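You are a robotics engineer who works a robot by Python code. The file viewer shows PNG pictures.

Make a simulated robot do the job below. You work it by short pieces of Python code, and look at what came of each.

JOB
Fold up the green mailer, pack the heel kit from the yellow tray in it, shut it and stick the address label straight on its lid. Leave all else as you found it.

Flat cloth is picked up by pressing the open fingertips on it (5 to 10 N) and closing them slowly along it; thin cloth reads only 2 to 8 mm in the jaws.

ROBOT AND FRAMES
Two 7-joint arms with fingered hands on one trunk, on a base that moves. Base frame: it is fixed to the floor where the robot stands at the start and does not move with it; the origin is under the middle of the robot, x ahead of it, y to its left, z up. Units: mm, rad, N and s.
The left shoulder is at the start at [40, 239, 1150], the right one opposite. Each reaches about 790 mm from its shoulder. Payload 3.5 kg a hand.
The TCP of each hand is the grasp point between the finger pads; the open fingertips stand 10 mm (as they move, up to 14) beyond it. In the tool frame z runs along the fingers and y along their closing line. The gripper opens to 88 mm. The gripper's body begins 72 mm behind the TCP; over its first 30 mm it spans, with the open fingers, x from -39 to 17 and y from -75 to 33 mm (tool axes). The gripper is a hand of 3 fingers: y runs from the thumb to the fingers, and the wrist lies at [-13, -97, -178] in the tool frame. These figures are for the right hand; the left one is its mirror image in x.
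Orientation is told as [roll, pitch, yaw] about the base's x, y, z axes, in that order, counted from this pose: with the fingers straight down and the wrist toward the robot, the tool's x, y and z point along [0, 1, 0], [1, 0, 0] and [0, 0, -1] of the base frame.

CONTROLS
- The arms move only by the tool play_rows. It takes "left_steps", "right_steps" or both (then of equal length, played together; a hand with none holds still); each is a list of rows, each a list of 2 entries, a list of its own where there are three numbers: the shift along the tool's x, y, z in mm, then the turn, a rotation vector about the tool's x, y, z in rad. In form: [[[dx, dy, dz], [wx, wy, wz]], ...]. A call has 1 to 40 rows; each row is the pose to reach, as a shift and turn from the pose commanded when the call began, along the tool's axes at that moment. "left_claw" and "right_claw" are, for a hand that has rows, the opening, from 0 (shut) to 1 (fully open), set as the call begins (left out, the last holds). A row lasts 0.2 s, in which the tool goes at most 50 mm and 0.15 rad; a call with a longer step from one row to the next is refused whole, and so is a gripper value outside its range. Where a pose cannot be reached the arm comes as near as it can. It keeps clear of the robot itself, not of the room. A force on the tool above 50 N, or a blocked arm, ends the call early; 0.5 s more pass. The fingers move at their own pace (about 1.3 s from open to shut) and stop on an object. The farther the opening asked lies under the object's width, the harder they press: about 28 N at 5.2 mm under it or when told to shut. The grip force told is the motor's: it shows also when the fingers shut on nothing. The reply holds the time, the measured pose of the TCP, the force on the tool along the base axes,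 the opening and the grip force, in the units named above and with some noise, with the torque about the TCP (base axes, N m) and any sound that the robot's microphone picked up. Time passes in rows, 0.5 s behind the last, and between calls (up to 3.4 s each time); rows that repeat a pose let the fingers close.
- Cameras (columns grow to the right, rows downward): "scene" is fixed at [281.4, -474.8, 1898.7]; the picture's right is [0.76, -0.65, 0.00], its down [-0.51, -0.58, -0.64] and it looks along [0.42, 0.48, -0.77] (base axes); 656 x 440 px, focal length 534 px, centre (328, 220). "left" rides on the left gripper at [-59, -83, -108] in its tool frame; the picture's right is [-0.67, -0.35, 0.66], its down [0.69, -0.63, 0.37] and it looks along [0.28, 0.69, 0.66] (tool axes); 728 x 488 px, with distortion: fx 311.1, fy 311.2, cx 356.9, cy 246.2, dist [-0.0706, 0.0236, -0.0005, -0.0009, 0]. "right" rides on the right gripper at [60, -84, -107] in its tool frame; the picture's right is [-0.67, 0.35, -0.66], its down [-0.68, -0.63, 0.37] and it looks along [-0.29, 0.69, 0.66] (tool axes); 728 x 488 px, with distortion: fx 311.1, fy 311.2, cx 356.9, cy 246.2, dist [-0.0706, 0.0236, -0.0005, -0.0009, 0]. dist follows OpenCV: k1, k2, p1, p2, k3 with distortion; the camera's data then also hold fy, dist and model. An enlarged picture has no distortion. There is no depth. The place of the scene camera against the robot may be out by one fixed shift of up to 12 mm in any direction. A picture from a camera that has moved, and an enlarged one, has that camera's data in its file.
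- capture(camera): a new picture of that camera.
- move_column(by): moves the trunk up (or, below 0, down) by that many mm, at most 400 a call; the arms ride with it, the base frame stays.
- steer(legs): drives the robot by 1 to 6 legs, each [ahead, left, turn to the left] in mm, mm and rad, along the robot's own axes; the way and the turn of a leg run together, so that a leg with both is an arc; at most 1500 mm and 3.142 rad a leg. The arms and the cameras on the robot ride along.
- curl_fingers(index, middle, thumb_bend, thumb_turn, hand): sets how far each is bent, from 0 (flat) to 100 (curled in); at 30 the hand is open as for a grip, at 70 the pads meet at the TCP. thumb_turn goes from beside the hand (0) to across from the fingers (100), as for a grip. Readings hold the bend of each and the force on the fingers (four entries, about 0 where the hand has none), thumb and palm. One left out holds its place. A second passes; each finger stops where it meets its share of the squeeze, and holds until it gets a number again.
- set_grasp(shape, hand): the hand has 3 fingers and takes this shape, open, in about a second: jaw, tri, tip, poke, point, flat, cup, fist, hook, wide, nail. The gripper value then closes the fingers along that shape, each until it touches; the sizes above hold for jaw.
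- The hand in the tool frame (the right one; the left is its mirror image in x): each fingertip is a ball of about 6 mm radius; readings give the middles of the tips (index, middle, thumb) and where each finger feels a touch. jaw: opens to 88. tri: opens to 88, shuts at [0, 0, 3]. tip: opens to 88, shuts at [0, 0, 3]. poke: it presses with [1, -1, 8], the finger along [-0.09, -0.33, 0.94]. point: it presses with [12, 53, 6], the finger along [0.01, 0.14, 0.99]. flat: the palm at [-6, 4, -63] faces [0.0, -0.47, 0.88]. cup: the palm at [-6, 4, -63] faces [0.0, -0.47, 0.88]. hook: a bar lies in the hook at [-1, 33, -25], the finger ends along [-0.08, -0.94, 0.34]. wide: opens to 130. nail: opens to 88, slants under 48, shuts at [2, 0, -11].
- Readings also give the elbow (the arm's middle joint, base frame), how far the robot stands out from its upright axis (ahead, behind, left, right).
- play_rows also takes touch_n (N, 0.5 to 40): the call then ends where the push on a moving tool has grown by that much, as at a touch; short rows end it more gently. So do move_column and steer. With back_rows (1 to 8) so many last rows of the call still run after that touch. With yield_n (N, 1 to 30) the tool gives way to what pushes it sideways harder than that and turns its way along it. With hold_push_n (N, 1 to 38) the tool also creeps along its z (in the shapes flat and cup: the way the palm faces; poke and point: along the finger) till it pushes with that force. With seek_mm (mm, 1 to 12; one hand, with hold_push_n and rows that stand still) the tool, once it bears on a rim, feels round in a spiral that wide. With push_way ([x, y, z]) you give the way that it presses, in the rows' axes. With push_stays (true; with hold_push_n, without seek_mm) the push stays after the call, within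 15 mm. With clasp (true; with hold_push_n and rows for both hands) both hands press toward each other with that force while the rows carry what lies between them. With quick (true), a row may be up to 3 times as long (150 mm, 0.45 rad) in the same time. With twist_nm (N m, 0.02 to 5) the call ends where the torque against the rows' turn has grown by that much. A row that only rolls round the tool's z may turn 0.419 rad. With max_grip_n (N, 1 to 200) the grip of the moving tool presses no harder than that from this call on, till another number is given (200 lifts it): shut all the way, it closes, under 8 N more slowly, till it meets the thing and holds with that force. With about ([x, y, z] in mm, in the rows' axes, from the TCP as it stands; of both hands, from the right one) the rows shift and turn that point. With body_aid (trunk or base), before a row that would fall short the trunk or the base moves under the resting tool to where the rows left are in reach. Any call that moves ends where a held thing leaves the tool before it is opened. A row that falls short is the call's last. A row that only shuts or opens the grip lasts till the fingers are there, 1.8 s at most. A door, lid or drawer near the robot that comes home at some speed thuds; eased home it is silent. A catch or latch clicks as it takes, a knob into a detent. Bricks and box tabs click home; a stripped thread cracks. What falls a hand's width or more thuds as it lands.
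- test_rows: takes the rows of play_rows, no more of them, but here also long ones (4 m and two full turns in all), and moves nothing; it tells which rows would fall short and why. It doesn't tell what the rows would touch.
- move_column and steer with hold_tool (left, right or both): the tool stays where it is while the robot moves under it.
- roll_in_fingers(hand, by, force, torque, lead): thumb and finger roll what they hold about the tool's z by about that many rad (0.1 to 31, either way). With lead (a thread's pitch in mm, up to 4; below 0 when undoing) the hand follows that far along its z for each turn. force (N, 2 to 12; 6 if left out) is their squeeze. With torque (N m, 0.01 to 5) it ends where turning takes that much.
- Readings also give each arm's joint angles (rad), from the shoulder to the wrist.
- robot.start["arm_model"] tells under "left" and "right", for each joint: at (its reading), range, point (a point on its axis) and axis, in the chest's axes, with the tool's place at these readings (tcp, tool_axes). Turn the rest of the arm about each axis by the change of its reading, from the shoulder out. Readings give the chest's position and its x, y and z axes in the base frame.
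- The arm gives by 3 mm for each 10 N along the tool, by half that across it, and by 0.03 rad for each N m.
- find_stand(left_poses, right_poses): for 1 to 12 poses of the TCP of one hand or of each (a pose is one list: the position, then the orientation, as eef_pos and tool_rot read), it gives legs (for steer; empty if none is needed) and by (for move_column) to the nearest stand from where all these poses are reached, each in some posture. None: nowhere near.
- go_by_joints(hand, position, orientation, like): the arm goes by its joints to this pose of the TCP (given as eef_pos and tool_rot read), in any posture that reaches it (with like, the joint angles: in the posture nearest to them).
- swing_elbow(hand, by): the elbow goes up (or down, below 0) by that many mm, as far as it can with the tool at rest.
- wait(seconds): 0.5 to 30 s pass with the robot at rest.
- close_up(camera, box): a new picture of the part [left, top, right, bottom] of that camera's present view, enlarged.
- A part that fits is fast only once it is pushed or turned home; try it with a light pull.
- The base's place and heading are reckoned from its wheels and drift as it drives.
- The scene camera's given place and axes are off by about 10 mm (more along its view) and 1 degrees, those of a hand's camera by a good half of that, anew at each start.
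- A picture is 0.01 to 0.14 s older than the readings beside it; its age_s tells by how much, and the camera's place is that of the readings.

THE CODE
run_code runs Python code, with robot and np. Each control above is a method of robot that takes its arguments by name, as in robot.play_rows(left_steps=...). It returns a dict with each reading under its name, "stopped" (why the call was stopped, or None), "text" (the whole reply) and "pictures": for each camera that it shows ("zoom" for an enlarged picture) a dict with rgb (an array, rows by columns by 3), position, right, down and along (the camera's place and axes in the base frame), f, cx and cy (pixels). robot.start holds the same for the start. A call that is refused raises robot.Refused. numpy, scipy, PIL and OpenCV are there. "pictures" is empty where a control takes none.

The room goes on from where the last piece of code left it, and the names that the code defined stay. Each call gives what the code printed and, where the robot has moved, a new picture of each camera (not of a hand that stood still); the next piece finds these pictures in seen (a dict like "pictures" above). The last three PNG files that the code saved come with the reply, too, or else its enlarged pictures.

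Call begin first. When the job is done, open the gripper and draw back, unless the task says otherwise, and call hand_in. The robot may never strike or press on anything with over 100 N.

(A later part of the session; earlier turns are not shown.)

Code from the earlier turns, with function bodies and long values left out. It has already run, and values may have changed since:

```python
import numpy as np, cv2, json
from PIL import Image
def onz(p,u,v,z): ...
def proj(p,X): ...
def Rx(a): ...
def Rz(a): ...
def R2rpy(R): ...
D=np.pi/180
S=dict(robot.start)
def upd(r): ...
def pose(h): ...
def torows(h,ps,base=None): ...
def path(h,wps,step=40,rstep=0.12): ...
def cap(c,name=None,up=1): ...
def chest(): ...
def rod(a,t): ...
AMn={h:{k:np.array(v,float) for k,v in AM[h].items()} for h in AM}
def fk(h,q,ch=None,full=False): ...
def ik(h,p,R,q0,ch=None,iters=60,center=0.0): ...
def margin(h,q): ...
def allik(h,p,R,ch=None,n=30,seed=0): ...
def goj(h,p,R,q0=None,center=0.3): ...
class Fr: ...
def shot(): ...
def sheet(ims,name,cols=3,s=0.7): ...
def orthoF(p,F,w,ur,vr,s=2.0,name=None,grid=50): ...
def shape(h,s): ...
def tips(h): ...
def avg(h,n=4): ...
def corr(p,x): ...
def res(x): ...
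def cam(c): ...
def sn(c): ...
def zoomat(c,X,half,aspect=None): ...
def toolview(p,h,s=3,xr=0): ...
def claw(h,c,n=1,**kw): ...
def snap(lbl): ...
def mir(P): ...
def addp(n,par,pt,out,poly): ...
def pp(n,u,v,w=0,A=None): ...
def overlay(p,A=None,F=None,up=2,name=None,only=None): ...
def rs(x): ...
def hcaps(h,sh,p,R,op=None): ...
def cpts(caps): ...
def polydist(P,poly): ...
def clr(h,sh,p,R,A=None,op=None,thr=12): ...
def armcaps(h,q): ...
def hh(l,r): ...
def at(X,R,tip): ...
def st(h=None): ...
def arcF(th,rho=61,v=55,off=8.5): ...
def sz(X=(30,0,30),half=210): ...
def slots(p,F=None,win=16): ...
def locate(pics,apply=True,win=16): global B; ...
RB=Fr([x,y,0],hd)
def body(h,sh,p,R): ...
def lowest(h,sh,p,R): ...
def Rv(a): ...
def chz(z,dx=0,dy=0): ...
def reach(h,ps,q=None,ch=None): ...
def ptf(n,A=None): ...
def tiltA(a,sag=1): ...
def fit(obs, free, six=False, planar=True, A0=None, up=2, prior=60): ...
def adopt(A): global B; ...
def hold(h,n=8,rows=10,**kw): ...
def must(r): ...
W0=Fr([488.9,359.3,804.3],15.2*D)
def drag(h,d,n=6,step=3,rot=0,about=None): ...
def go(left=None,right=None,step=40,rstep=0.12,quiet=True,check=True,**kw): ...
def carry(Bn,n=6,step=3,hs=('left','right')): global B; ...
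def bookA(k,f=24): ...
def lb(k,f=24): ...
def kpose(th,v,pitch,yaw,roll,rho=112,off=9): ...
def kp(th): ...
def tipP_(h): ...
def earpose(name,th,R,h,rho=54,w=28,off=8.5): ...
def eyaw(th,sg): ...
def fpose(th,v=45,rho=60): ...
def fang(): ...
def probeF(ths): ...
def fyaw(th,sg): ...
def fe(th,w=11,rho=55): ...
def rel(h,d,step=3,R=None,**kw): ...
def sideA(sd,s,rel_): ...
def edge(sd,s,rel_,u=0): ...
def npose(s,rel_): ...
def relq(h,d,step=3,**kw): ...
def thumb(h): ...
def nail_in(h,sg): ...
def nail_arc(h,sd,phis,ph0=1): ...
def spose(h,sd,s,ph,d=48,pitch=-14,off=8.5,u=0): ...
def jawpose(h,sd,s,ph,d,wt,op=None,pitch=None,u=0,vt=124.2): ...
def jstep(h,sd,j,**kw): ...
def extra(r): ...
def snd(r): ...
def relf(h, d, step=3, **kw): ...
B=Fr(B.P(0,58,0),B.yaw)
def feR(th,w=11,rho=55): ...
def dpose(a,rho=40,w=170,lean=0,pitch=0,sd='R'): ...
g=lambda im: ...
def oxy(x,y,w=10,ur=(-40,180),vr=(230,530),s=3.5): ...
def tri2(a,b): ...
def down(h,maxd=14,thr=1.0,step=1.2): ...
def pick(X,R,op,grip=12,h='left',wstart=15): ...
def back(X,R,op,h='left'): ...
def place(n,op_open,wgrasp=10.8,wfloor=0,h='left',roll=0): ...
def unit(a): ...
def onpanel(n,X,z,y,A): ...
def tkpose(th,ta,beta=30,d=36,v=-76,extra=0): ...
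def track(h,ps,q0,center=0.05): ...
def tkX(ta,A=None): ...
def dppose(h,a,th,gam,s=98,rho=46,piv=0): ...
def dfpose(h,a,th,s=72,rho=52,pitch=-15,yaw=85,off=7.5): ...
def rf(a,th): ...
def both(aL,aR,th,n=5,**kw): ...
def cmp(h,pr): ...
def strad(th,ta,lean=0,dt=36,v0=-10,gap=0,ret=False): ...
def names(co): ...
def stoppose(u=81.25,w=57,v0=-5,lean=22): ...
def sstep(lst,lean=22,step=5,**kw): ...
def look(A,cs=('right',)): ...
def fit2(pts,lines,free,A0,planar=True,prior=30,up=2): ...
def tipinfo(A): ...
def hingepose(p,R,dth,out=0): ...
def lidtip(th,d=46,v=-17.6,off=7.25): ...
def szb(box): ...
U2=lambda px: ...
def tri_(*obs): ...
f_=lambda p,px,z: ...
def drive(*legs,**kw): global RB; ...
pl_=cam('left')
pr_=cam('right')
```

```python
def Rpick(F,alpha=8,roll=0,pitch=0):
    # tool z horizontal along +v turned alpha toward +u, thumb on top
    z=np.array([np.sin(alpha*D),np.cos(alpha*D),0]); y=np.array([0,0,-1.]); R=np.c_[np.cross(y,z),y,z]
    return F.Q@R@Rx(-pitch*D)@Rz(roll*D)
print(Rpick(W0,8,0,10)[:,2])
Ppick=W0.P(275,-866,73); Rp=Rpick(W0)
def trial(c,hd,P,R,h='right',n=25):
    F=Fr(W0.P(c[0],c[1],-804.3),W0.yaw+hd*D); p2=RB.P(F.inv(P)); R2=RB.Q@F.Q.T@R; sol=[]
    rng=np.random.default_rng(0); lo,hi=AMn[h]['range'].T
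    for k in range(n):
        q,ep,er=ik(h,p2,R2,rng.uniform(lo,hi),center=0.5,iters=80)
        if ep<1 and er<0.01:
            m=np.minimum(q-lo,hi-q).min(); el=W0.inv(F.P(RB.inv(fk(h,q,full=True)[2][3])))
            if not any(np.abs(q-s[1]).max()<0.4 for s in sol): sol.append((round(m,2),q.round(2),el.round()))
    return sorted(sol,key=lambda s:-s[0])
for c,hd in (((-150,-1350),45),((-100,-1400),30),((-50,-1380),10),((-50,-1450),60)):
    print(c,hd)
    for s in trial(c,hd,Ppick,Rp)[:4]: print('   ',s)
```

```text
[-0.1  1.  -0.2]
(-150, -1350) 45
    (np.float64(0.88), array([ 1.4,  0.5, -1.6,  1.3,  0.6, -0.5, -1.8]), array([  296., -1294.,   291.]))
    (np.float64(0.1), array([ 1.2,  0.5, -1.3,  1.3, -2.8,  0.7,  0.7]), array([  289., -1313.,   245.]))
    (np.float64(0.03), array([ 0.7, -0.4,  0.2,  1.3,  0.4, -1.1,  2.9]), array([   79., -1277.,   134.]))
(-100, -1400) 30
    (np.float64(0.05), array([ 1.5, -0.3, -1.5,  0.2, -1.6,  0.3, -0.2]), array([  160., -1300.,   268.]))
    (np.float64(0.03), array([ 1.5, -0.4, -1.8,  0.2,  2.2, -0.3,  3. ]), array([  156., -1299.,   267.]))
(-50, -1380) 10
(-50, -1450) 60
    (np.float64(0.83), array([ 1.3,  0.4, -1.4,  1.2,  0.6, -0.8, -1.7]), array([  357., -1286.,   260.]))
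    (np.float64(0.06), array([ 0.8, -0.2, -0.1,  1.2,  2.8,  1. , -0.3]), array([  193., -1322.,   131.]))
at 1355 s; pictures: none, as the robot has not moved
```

```python
Pl=B.P(-50,-48,112); 
for roll in (0,20,-20):
    Rl=Rpick(B,15,roll); print('roll',roll,'label dir',(Rl[:,0]@B.Q).round(2))
    for c,hd in (((-470,-60),0),((-500,-200),15),((-520,-300),30)):
        print(c,hd,trial(c,hd,Pl,Rl,n=15)[:2])
```

```text
roll 0 label dir [ 1.  -0.3  0. ]
(-470, -60) 0 [(np.float64(0.5), array([ 1.6,  0.8, -1.9,  2. ,  0.1, -0.2, -1.7]), array([-125., -411.,  376.])), (np.float64(0.5), array([ 1. ,  0.8, -1.2,  2. , -2.2,  0.7, -0.2]), array([-182., -453.,  236.]))]
(-500, -200) 15 [(np.float64(0.64), array([ 1.5,  0.7, -1.7,  1.9,  0.5, -0.5, -1.8]), array([ -75., -431.,  344.])), (np.float64(0.28), array([ 1. ,  0.7, -1.1,  1.9, -2.6,  0.8,  0.1]), array([-119., -466.,  216.]))]
(-520, -300) 30 [(np.float64(0.73), array([ 1.4,  0.8, -1.6,  1.8,  0.6, -0.6, -1.8]), array([ -49., -437.,  324.])), (np.float64(0.13), array([ 1. ,  0.7, -1.1,  1.8, -2.7,  0.8,  0.4]), array([ -79., -465.,  223.]))]
roll 20 label dir [ 0.9 -0.2 -0.3]
(-470, -60) 0 [(np.float64(0.62), array([ 1.1,  0.8, -1.3,  1.9, -1.6,  0.6, -0.4]), array([-169., -450.,  257.])), (np.float64(0.03), array([ 0.5,  0.1, -0.3,  1.9,  1.7, -1.8, -3. ]), array([-292., -315.,   82.]))]
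(-500, -200) 15 [(np.float64(0.73), array([ 1.6,  0.7, -1.8,  1.8,  0.7, -0.1, -1.9]), array([ -74., -428.,  362.])), (np.float64(0.73), array([ 1.2,  0.7, -1.3,  1.8, -2. ,  0.5,  0.2]), array([ -96., -465.,  269.]))]
(-520, -300) 30 [(np.float64(0.81), array([ 1.5,  0.8, -1.7,  1.7,  0.6, -0.2, -1.7]), array([ -46., -437.,  346.])), (np.float64(0.66), array([ 1.1,  0.8, -1.2,  1.7, -2.2,  0.6,  0.4]), array([ -65., -469.,  255.]))]
roll -20 label dir [ 0.9 -0.2  0.3]
(-470, -60) 0 [(np.float64(0.42), array([ 1.5,  0.8, -1.8,  2.1,  0.1, -0.6, -1.9]), array([-130., -419.,  345.])), (np.float64(0.35), array([ 0.2, -0.1, -0.3,  2.1,  1.1, -1.6,  2.6]), array([-365., -271.,   60.]))]
(-500, -200) 15 [(np.float64(0.58), array([ 1.4,  0.7, -1.7,  1.9,  0.4, -0.8, -1.9]), array([ -78., -427.,  319.])), (np.float64(0.18), array([ 0.3, -0.2, -0.3,  1.9,  0.7, -1.5,  2.7]), array([-343., -323.,   73.]))]
(-520, -300) 30 [(np.float64(0.69), array([ 1.4,  0.7, -1.6,  1.8,  0.5, -0.9, -1.8]), array([ -53., -427.,  306.])), (np.float64(0.03), array([ 0.4, -0.3, -0.1,  1.8,  2.8,  1.4, -1.2]), array([-328., -351.,   85.]))]
at 1355 s; pictures: none, as the robot has not moved
```

```python
go(right=[(RB.P(340,-280,1150),RB.R(0,-20,30))],left=[(RB.P(330,220,1150),RB.R(0,-25,-50))],step=40)
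print(S['stands out'])
drive((0,-450,0))
drive((0,-450,0))
drive((0,0,45*D))
```

```text
Traceback (most recent call last):
  File "code216", line 2, in <module>
    go(right=[(RB.P(340,-280,1150),RB.R(0,-20,30))],left=[(RB.P(330,220,1150),RB.R(0,-25,-50))],step=40)
    ~~^^^^^^^^^^^^^^^^^^^^^^^^^^^^^^^^^^^^^^^^^^^^^^^^^^^^^^^^^^^^^^^^^^^^^^^^^^^^^^^^^^^^^^^^^^^^^^^^^^
  File "code44", line 11, in go
    if 'short' in t: raise RuntimeError('not moved (%d rows): '%len(ps)+t.split('\n')[0])
                     ^^^^^^^^^^^^^^^^^^^^^^^^^^^^^^^^^^^^^^^^^^^^^^^^^^^^^^^^^^^^^^^^^^^^
RuntimeError: not moved (14 rows): right hand would fall short: row 5, 6, 7, 8, 9, 10, 11, 12, 13, 14 (row 5: joint 2, 4 at its end (1 is at the shoulder); short by 13.0 mm and 0.105 rad; another posture of the arm reaches the last pose; with body_aid the robot looks for a place from which the rows are in reach)
at 1355 s; pictures: scene
```

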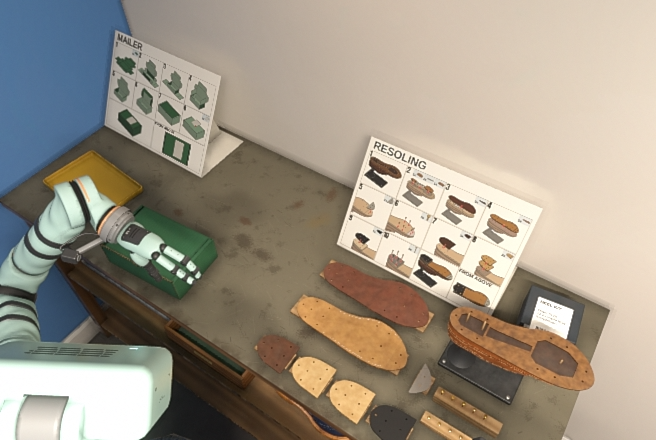

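```python
go(right=[(RB.P(400,-270,1110),RB.R(0,0,40))],step=40)
go(left=[(RB.P(350,180,1150),RB.R(0,-25,-70))],step=40)
print(S['stands out'],S['right_joint angles'],S['left_joint angles'])
drive((0,-450,0))
drive((0,-450,0))
drive((0,0,45*D))
```

```text
[441.0, 257.0, 586.0, 595.0] [1.29, 1.857, -0.862, 2.231, 2.241, -1.133, 0.389] [0.564, 1.197, 0.22, 2.313, 2.374, -1.415, 0.25]
None  W0 [-492. -907.] -0.4 [442.0, 257.0, 588.0, 593.0]
None  W0 [ -496. -1356.] -0.5 [442.0, 257.0, 589.0, 592.0]
None  W0 [ -497. -1346.] 45.2 [442.0, 265.0, 587.0, 594.0]
at 1367 s; pictures: scene, right, left
```

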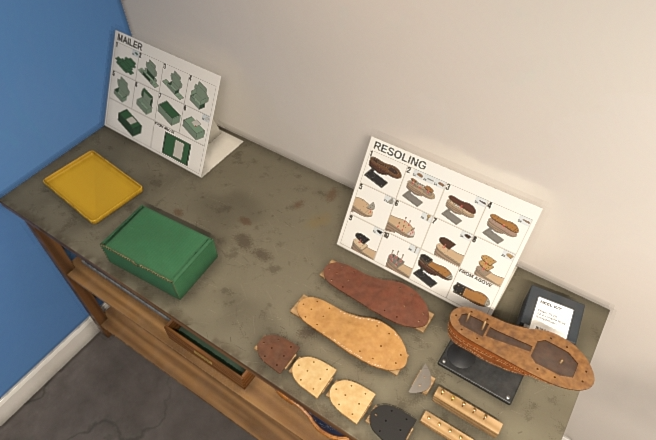

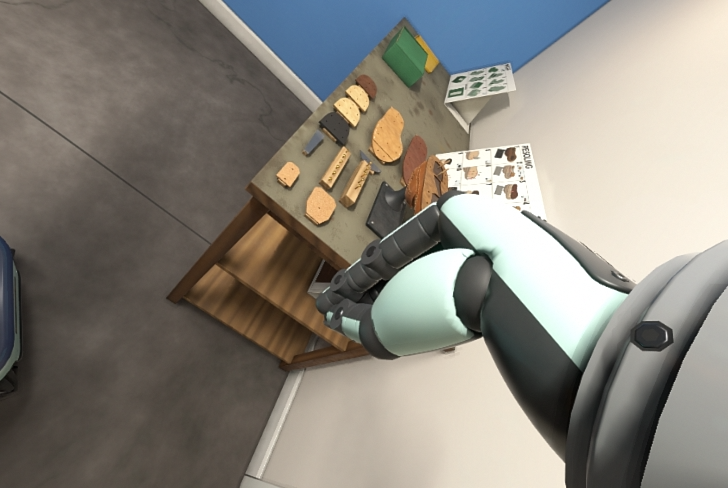

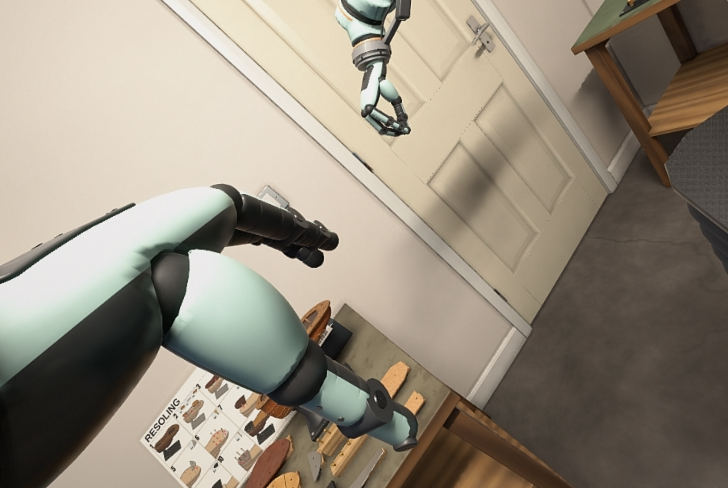

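```python
zbox0=zoomat('scene',B.P(0,0,50),125); Image.fromarray(cv2.resize(g(zbox0['rgb']),None,fx=2,fy=2,interpolation=cv2.INTER_CUBIC)).save('z1.png')
Fst=Fr(W0.P(-150,-1350,-804.3),W0.yaw+45*D)
Ppre=W0.P(255,-1035,110)
p2=RB.P(Fst.inv(Ppre)); R2=RB.Q@Fst.Q.T@Rp
q,ep,er=ik('right',p2,R2,[1.4,0.5,-1.6,1.3,0.6,-0.5,-1.8],center=0.3); print(q,ep,er,Fst.inv(Ppre),W0.inv(Fst.P(RB.inv(fk('right',q,full=True)[2][3]))))
goj('right',p2,R2,q0=q); print(S['stands out'])
```

```text
[ 1.1  1.  -1.4  2.1  0.5 -0.9 -1.6] 1.1368683772161603e-13 7.740417073525657e-16 [509.1 -63.6 914.3] [  357.2 -1446.6   289.4]
like [1.14, 0.97, -1.4, 2.09, 0.51, -0.92, -1.66] 0.0 0.0
code218:7: UserWarning: Gimbal lock detected. Setting third angle to zero since it is not possible to uniquely determine all angles.
  goj('right',p2,R2,q0=q); print(S['stands out'])
t=1369.1 stopped=None
 right: p=[ 669.2 -659.1  912.6] rpy=[105.6  89.7  23.1] F=[0.  0.2 0.3] open=0.1 grip=14.7 ff=[0.0, 0.1, 0.0, 0.0, 0.1, 0.0]
[1.155, 0.974, -1.422, 2.107, 0.497, -0.925, -1.635] [876.3, -1032.3, 1095.8]
[527.0, 265.0, 588.0, 490.0]
at 1369 s; pictures: scene, right, z1.png
```

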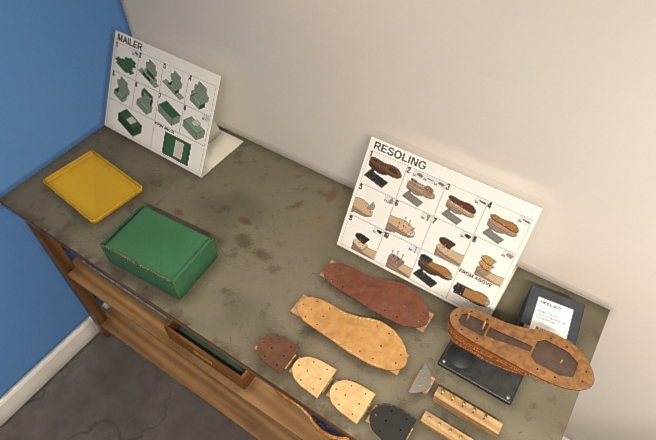

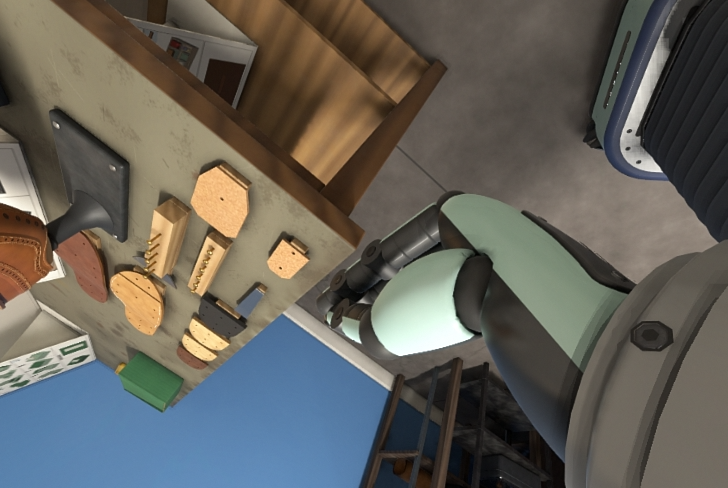

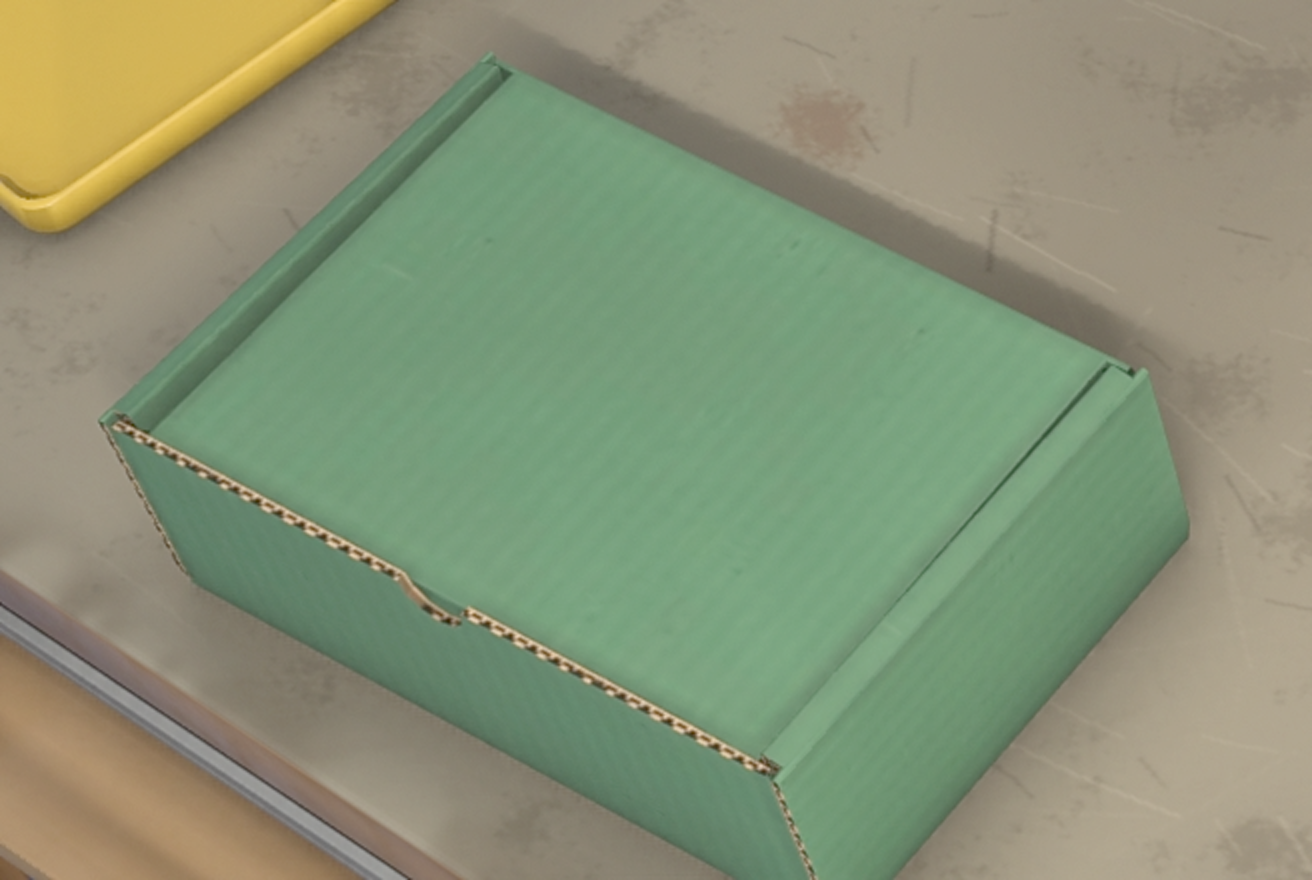

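```python
print('corner before',W0.inv(onz(pr_,124,368,802)).round())
p=cam('right'); print('corner now',W0.inv(onz(p,364,231,802)).round(),W0.inv(onz(p,355,247,802)).round())
orthoF(p,W0,-2.3,(-250,350),(-1050,-500),s=1.6,name='z1.png',grid=50);
```

```text
corner before [-103. -953.   -2.]
corner now [ -96. -977.   -2.] [-102. -955.   -2.]
at 1369 s; pictures: z1.png
```

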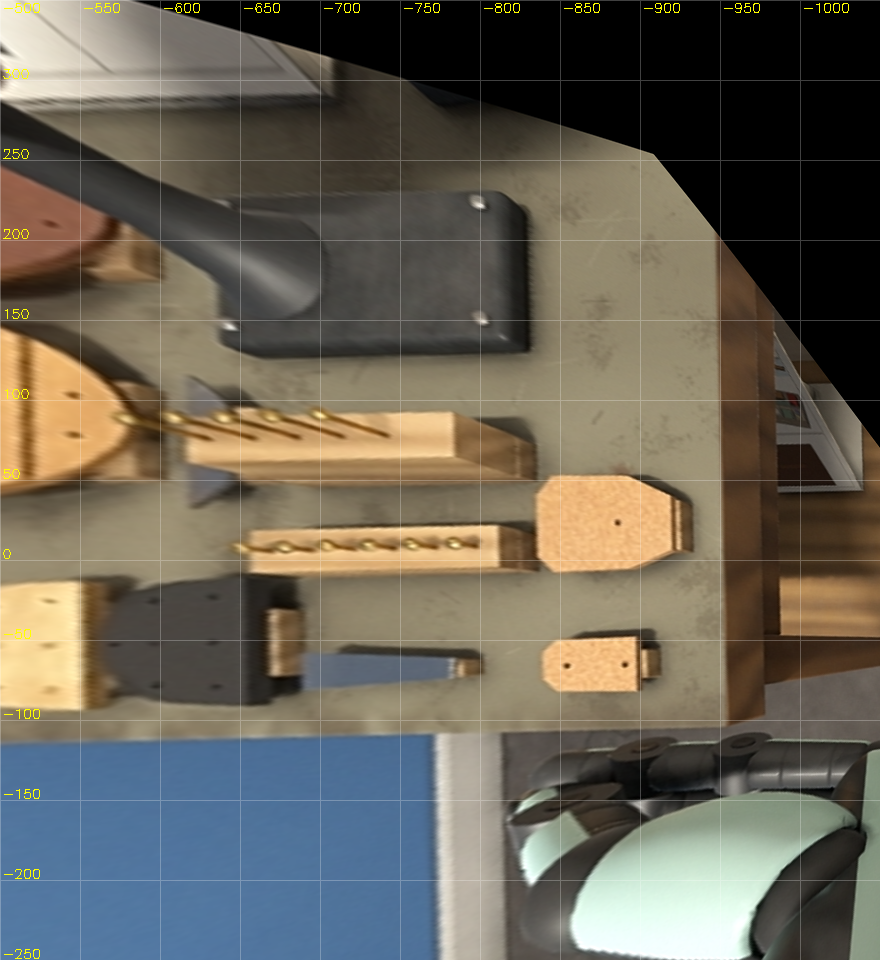

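```python
d_=RB.inv(W0.P(-160,-1350,-804.3)); print(d_)
drive((d_[0],d_[1],0))
print(W0.inv(pose('right')[0]),W0.inv(S['right_elbow']),W0.inv(pose('left')[0]))
pA=cam('right'); Image.fromarray(cv2.resize(g(pA['rgb']),None,fx=2,fy=2,interpolation=cv2.INTER_CUBIC)).save('z1.png')
zA=zoomat('right',W0.P(290,-850,73),90); Image.fromarray(cv2.resize(g(zA['rgb']),None,fx=2,fy=2,interpolation=cv2.INTER_CUBIC)).save('z2.png')
```

```text
[ 235.  -241.6    0. ]
None  W0 [ -161. -1358.] 44.7 [528.0, 255.0, 587.0, 491.0]
[  247.3 -1037.4   108.8] [  350.4 -1450.8   289.6] [ -34.1 -978.5  344.5]
at 1372 s; pictures: scene, right, left, z1.png, z2.png
```

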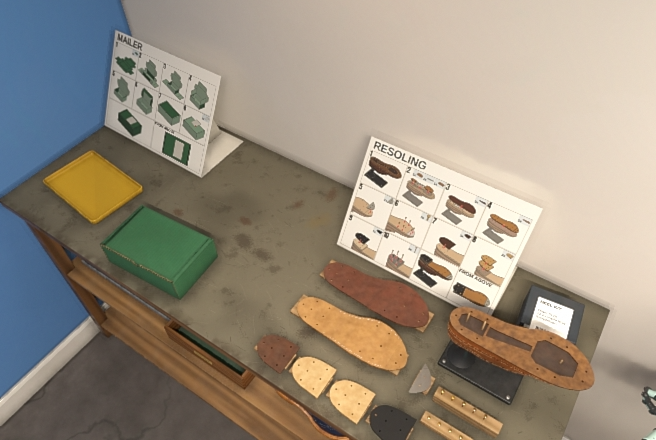

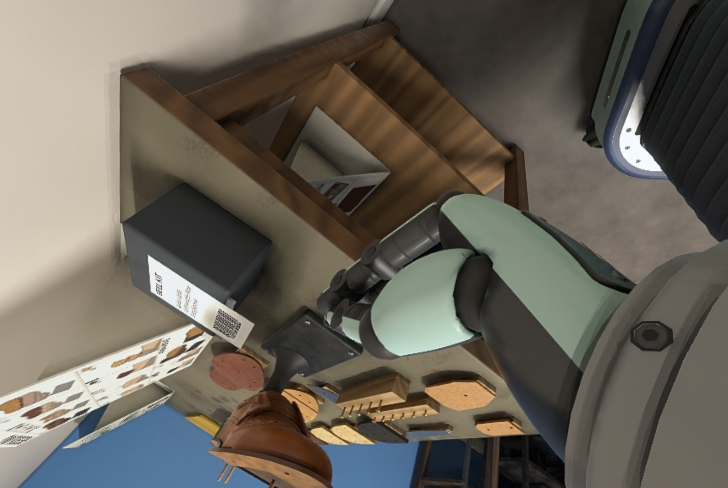

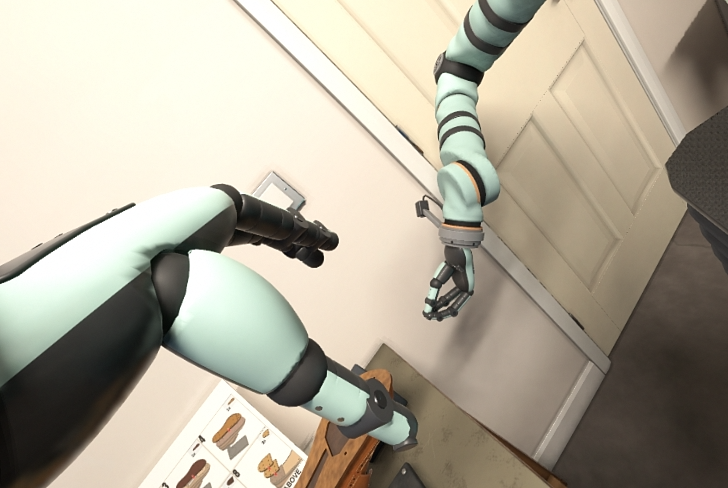

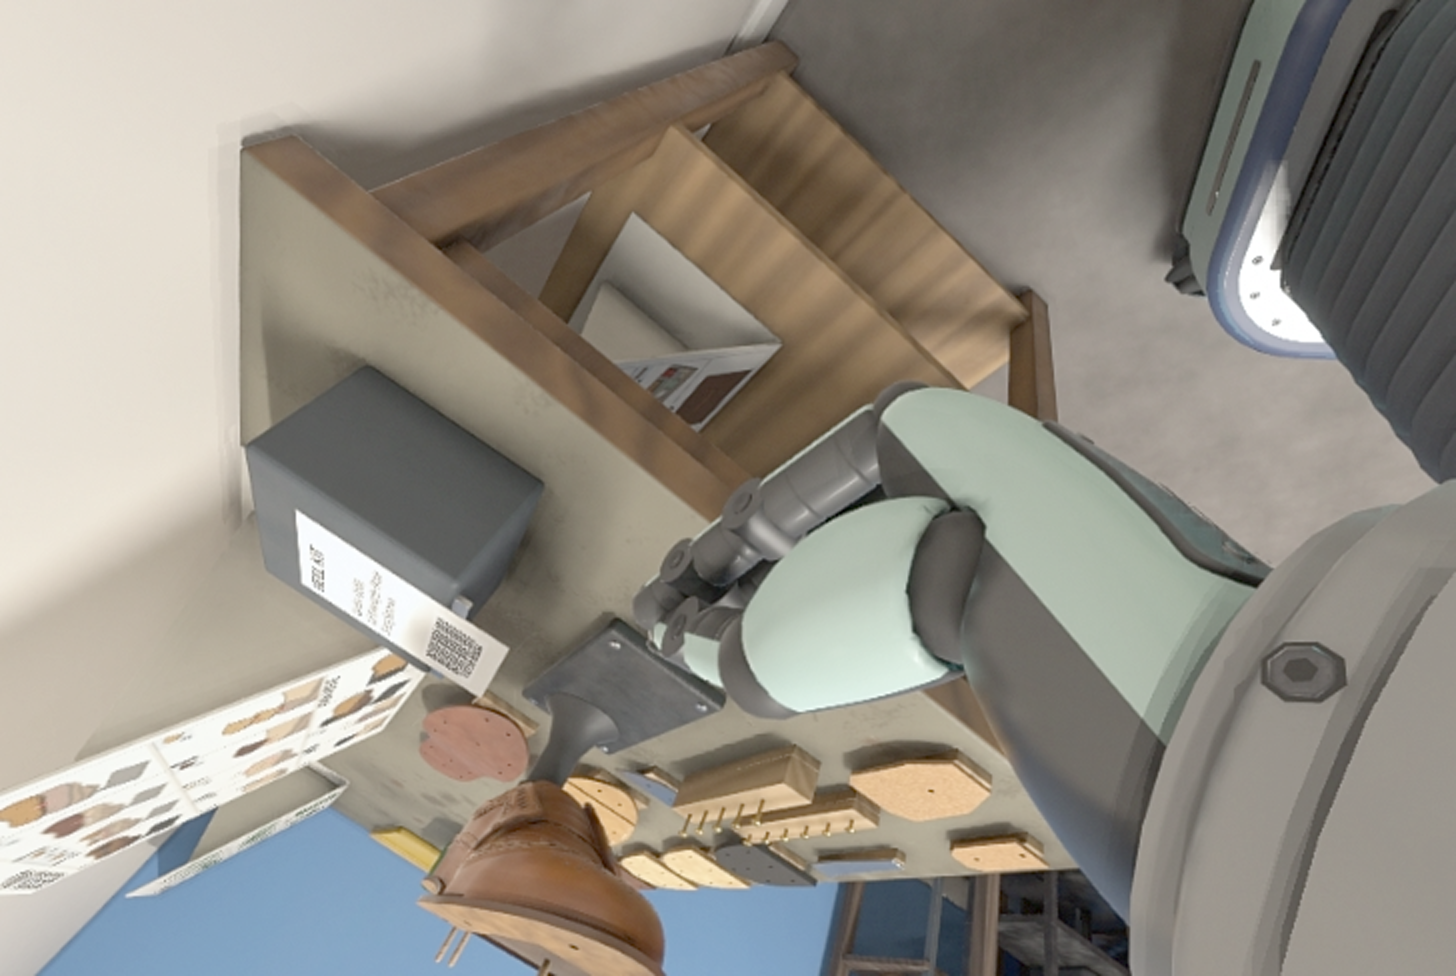

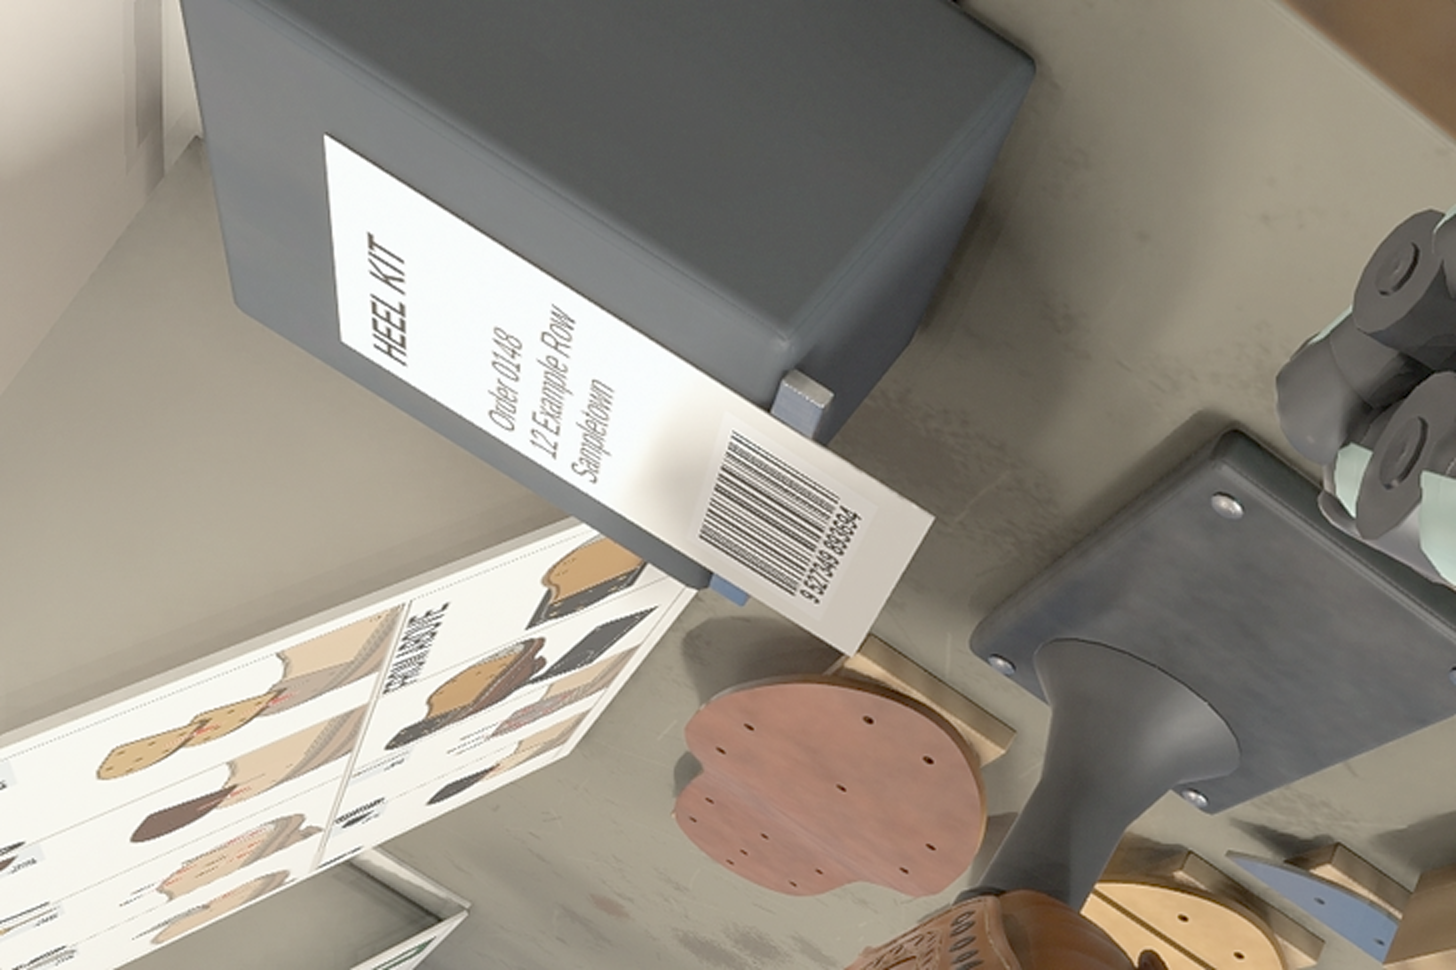

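```python
go(right=[(W0.P(270,-990,170),Rpick(W0,8,0,-10))],step=30,right_claw=0.35,max_grip_n=200); print(S['right_joint angles'],W0.inv(S['right_elbow']),(pose('right')[1][:,2]@W0.Q))
upd(robot.wait(seconds=0.5))
zB=zoomat('right',W0.P(300,-850,73),85); Image.fromarray(cv2.resize(g(zB['rgb']),None,fx=2,fy=2,interpolation=cv2.INTER_CUBIC)).save('z2.png')
pB=cam('right'); print(S['right_fingertips'])
```

```text
[1.208, 0.942, -1.335, 2.004, 0.417, -0.812, -1.639] [  350.6 -1432.5   298.4] [0.1 1.  0.2]
[[5.0, 20.6, 3.1], [-8.7, 21.2, 3.0], [-0.3, -22.5, 2.9]]
at 1373 s; pictures: scene, right, z2.png
```

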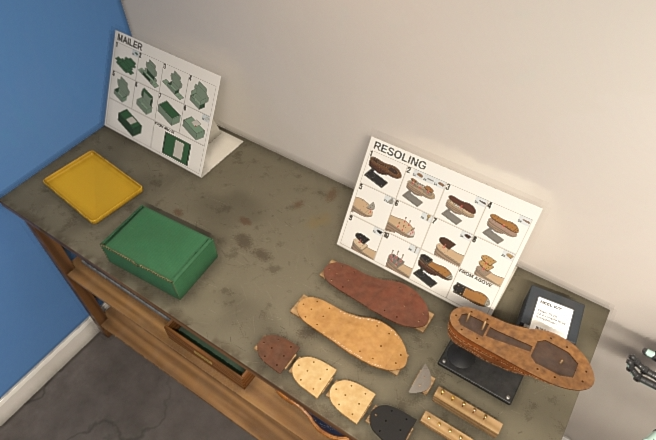

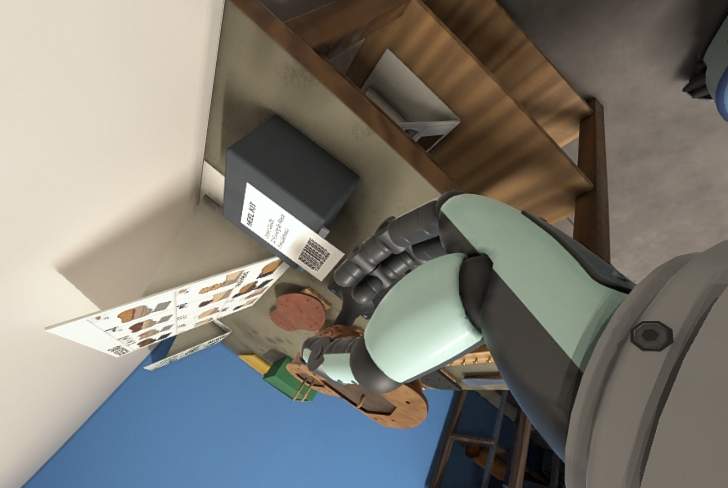

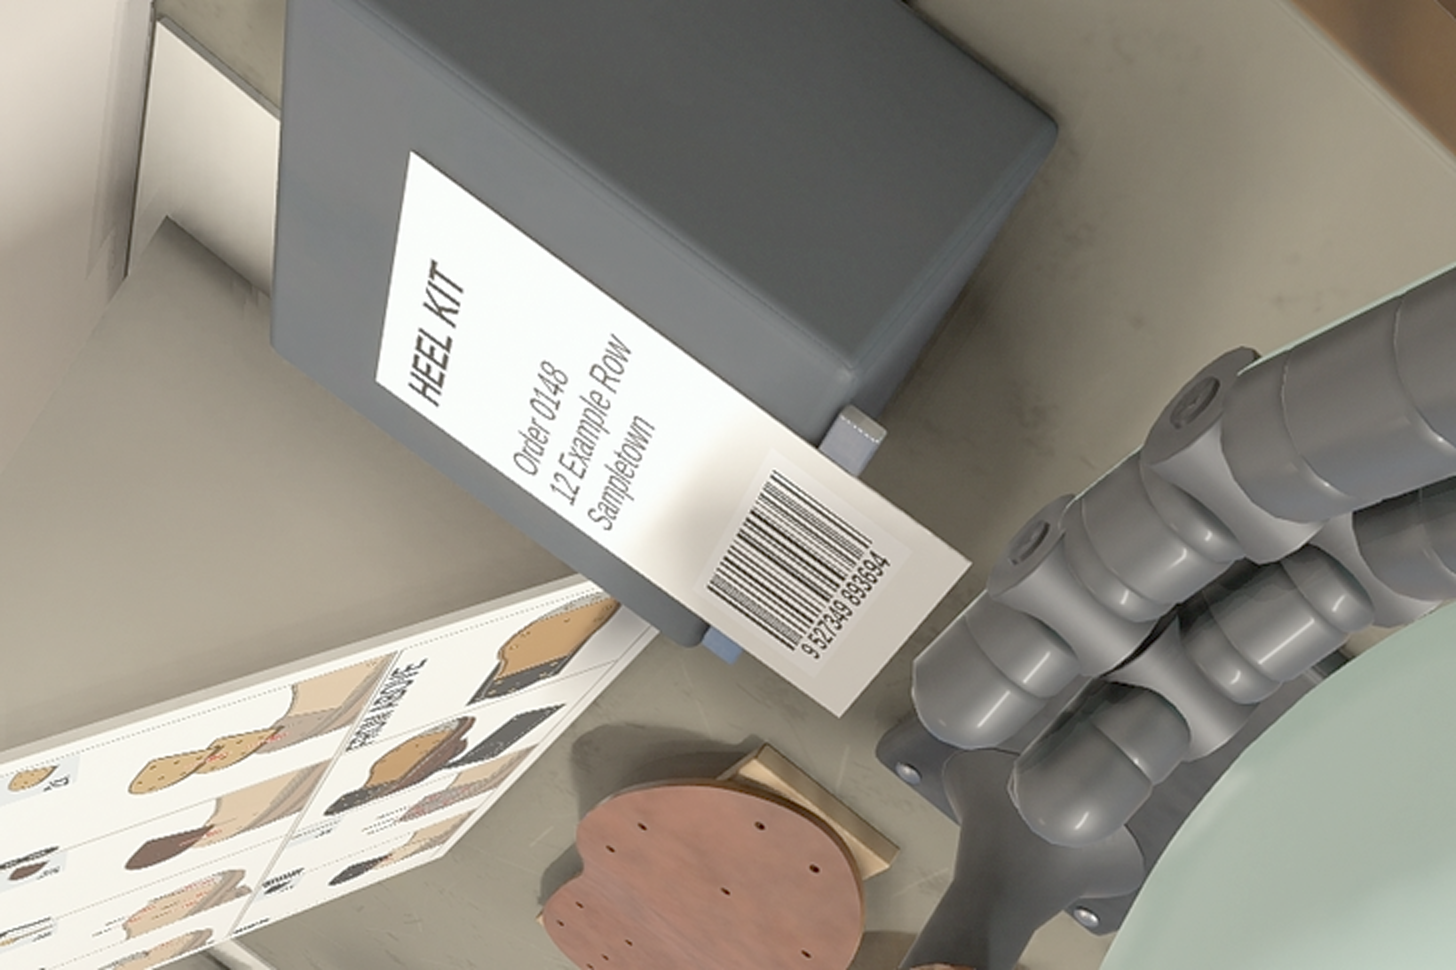

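```python
LP={}
for n,(a,b) in {'BR':((324,134),(412,151)),'BL':((341,340),(375,378)),'FR':((936,518),(972,564)),'FL':((854,656),(839,718)),'barF':((826,411),(877,444)),'barB':((783,381),(839,414))}.items():
    X,e=tri_((zA,a),(zB,b)); LP[n]=X; print(n,W0.inv(X).round(1),e,'| on z=877:',W0.inv(onz(zA,*U2(a),877)).round(1)[:2],W0.inv(onz(zB,*U2(b),877)).round(1)[:2])
for a,b in (('BR','BL'),('FR','FL'),('BR','FR'),('BL','FL')): print(a,b,np.linalg.norm(LP[a]-LP[b]).round(1))
# shoe outline from the scene picture, drawn into the present right picture
shoe=np.array([[163.5,-656.5],[202.2,-669.3],[210.7,-717.5],[220.2,-776.4],[243.7,-832.3],[248.1,-878.0],[220.5,-922.9],[193.9,-939.2],[164.3,-927.9],[143.1,-883.8],[134.2,-811.2],[131.5,-732.2],[140.5,-681.7]])
def draw(p,polys,name,up=2):
    im=cv2.resize(g(p['rgb']),None,fx=up,fy=up,interpolation=cv2.INTER_CUBIC).copy()
    for P in polys:
        P=np.array(P); P=np.vstack([P,P[:1]]); P=np.vstack([np.linspace(P[i],P[i+1],5) for i in range(len(P)-1)]); uv=(proj(p,P)+.5)*up-.5
        cv2.polylines(im,[(uv*16).astype(np.int32)],False,(255,0,255),1,cv2.LINE_AA,4)
    Image.fromarray(im).save(name)
draw(pA,[[W0.P(u,v,150) for u,v in shoe]],'z1.png'); draw(pB,[[W0.P(u,v,150) for u,v in shoe]],'z2.png')
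```

```text
BR [ 374.9 -865.8   73.9] [0.7, 0.7] | on z=877: [ 375.3 -862.2] [ 376.  -864.2]
BL [ 365.  -791.4   74. ] [1.0, 1.0] | on z=877: [ 365.  -786.5] [ 366.2 -789.4]
FR [ 262.6 -879.1   72.5] [0.9, 0.9] | on z=877: [ 261.8 -878.8] [ 263.6 -880.1]
FL [ 252.2 -802.4   72.1] [0.8, 0.8] | on z=877: [ 251.5 -803.2] [ 253.3 -804.4]
barF [ 287.9 -886.3   71.7] [1.2, 1.2] | on z=877: [ 286.8 -887.6] [ 289.2 -888.6]
barB [ 295.9 -885.8   71.6] [1.0, 1.0] | on z=877: [ 294.9 -887.3] [ 296.9 -887.9]
BR BL 75.0
FR FL 77.4
BR FR 113.1
BL FL 113.4
at 1373 s; pictures: z1.png, z2.png
```

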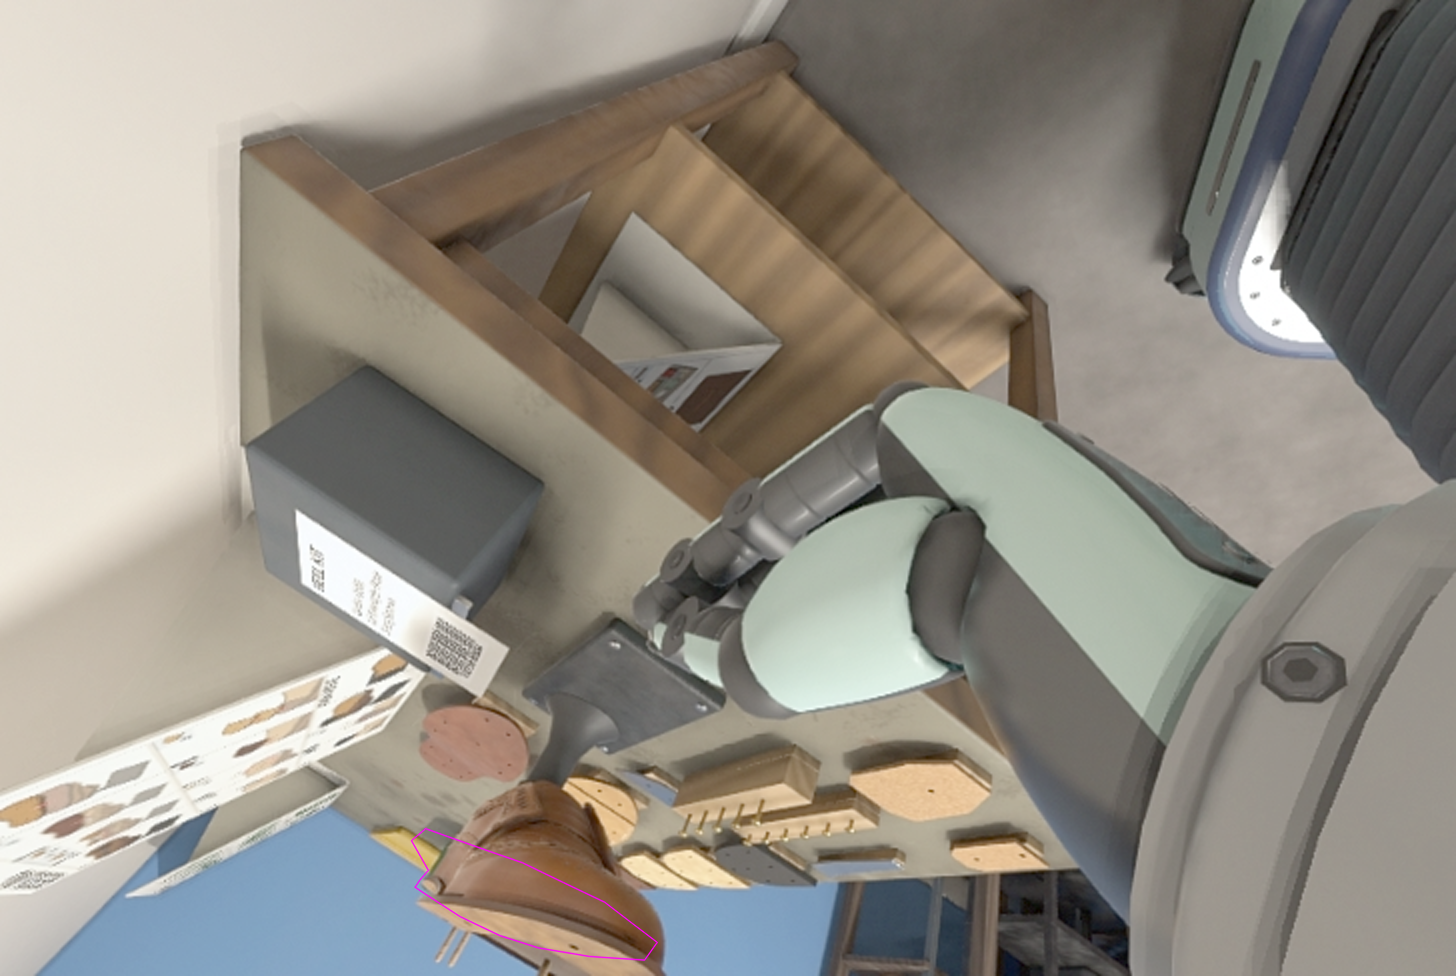

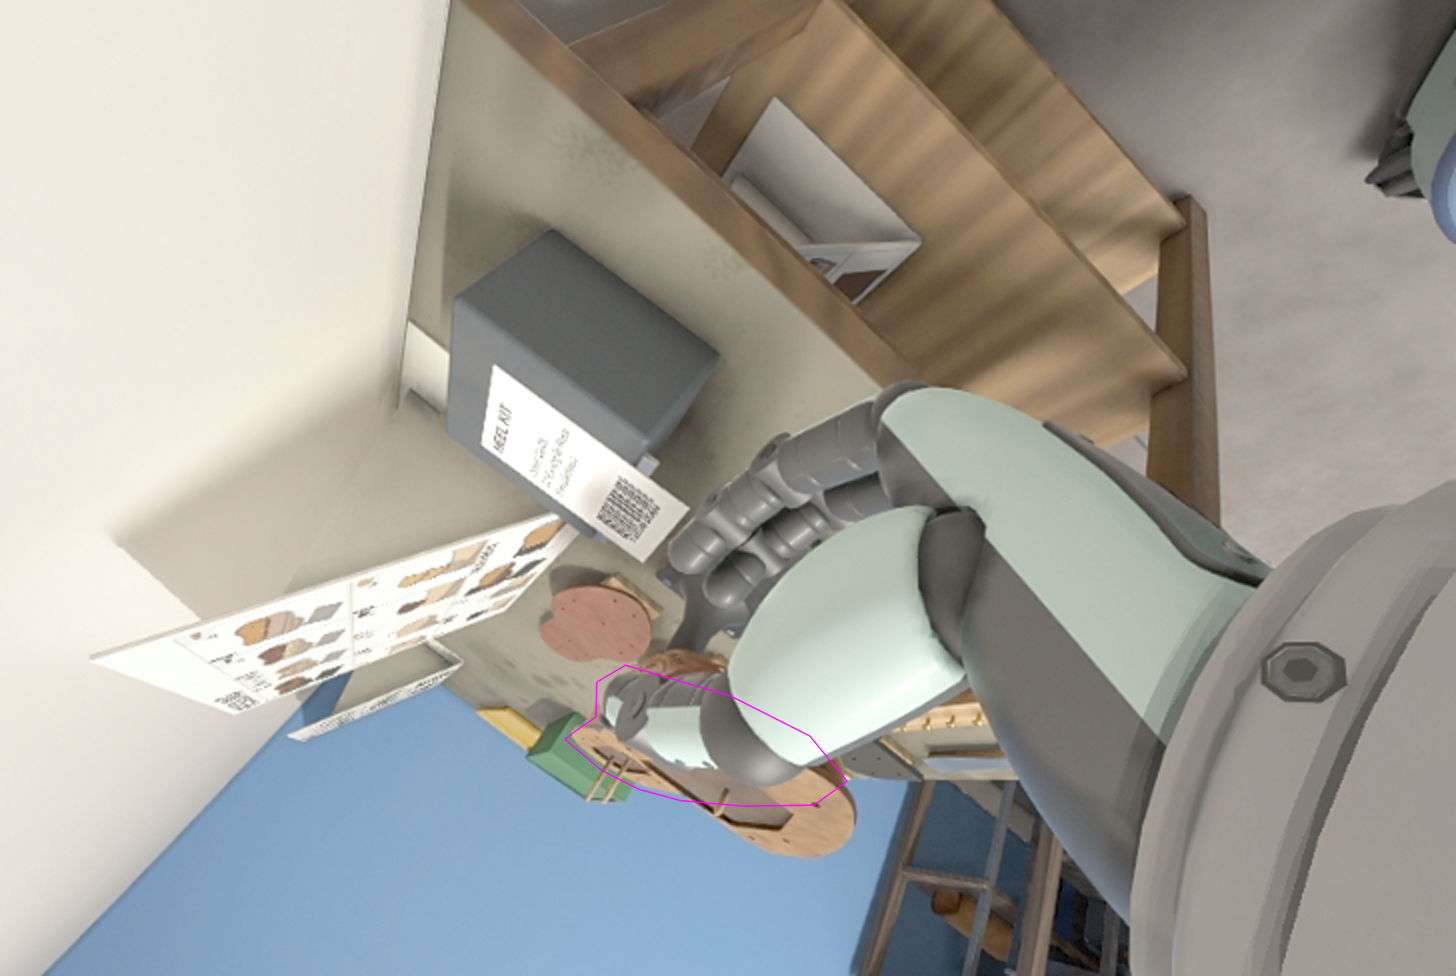

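```python
Lb=Fr(W0.P(262.8,-879.3,72.7),W0.yaw+6.9*D)
Rg=Rpick(Lb,12)
def lg(a,b,w=0): return Lb.P(a,b,w)-Rg@np.array([0,0,3.])
pre=Lb.P(11.5,38,0)-Rg[:,2]*(3+75)
go(right=[(W0.P(265,-975,100),Rg),(pre,Rg)],step=15,touch_n=6)
print(Lb.inv(tips('right')).round(1),S['right_joint angles'],W0.inv(S['right_elbow']))
upd(robot.wait(seconds=0.5))
zC=zoomat('right',Lb.P(35,10,0),60); 
LQ=[Lb.P(0,0,0),Lb.P(113.5,0,0),Lb.P(113.5,76,0),Lb.P(0,76,0)]
draw(zC,[LQ],'z1.png')
```

```text
[[  3.  -37.2 -17.1]
 [-10.4 -34.4 -17.7]
 [ -2.2 -36.5  26. ]] [1.306, 0.651, -1.518, 1.55, 0.55, -0.611, -1.806] [  319.8 -1350.2   281.1]
at 1380 s; pictures: scene, right, z1.png
```

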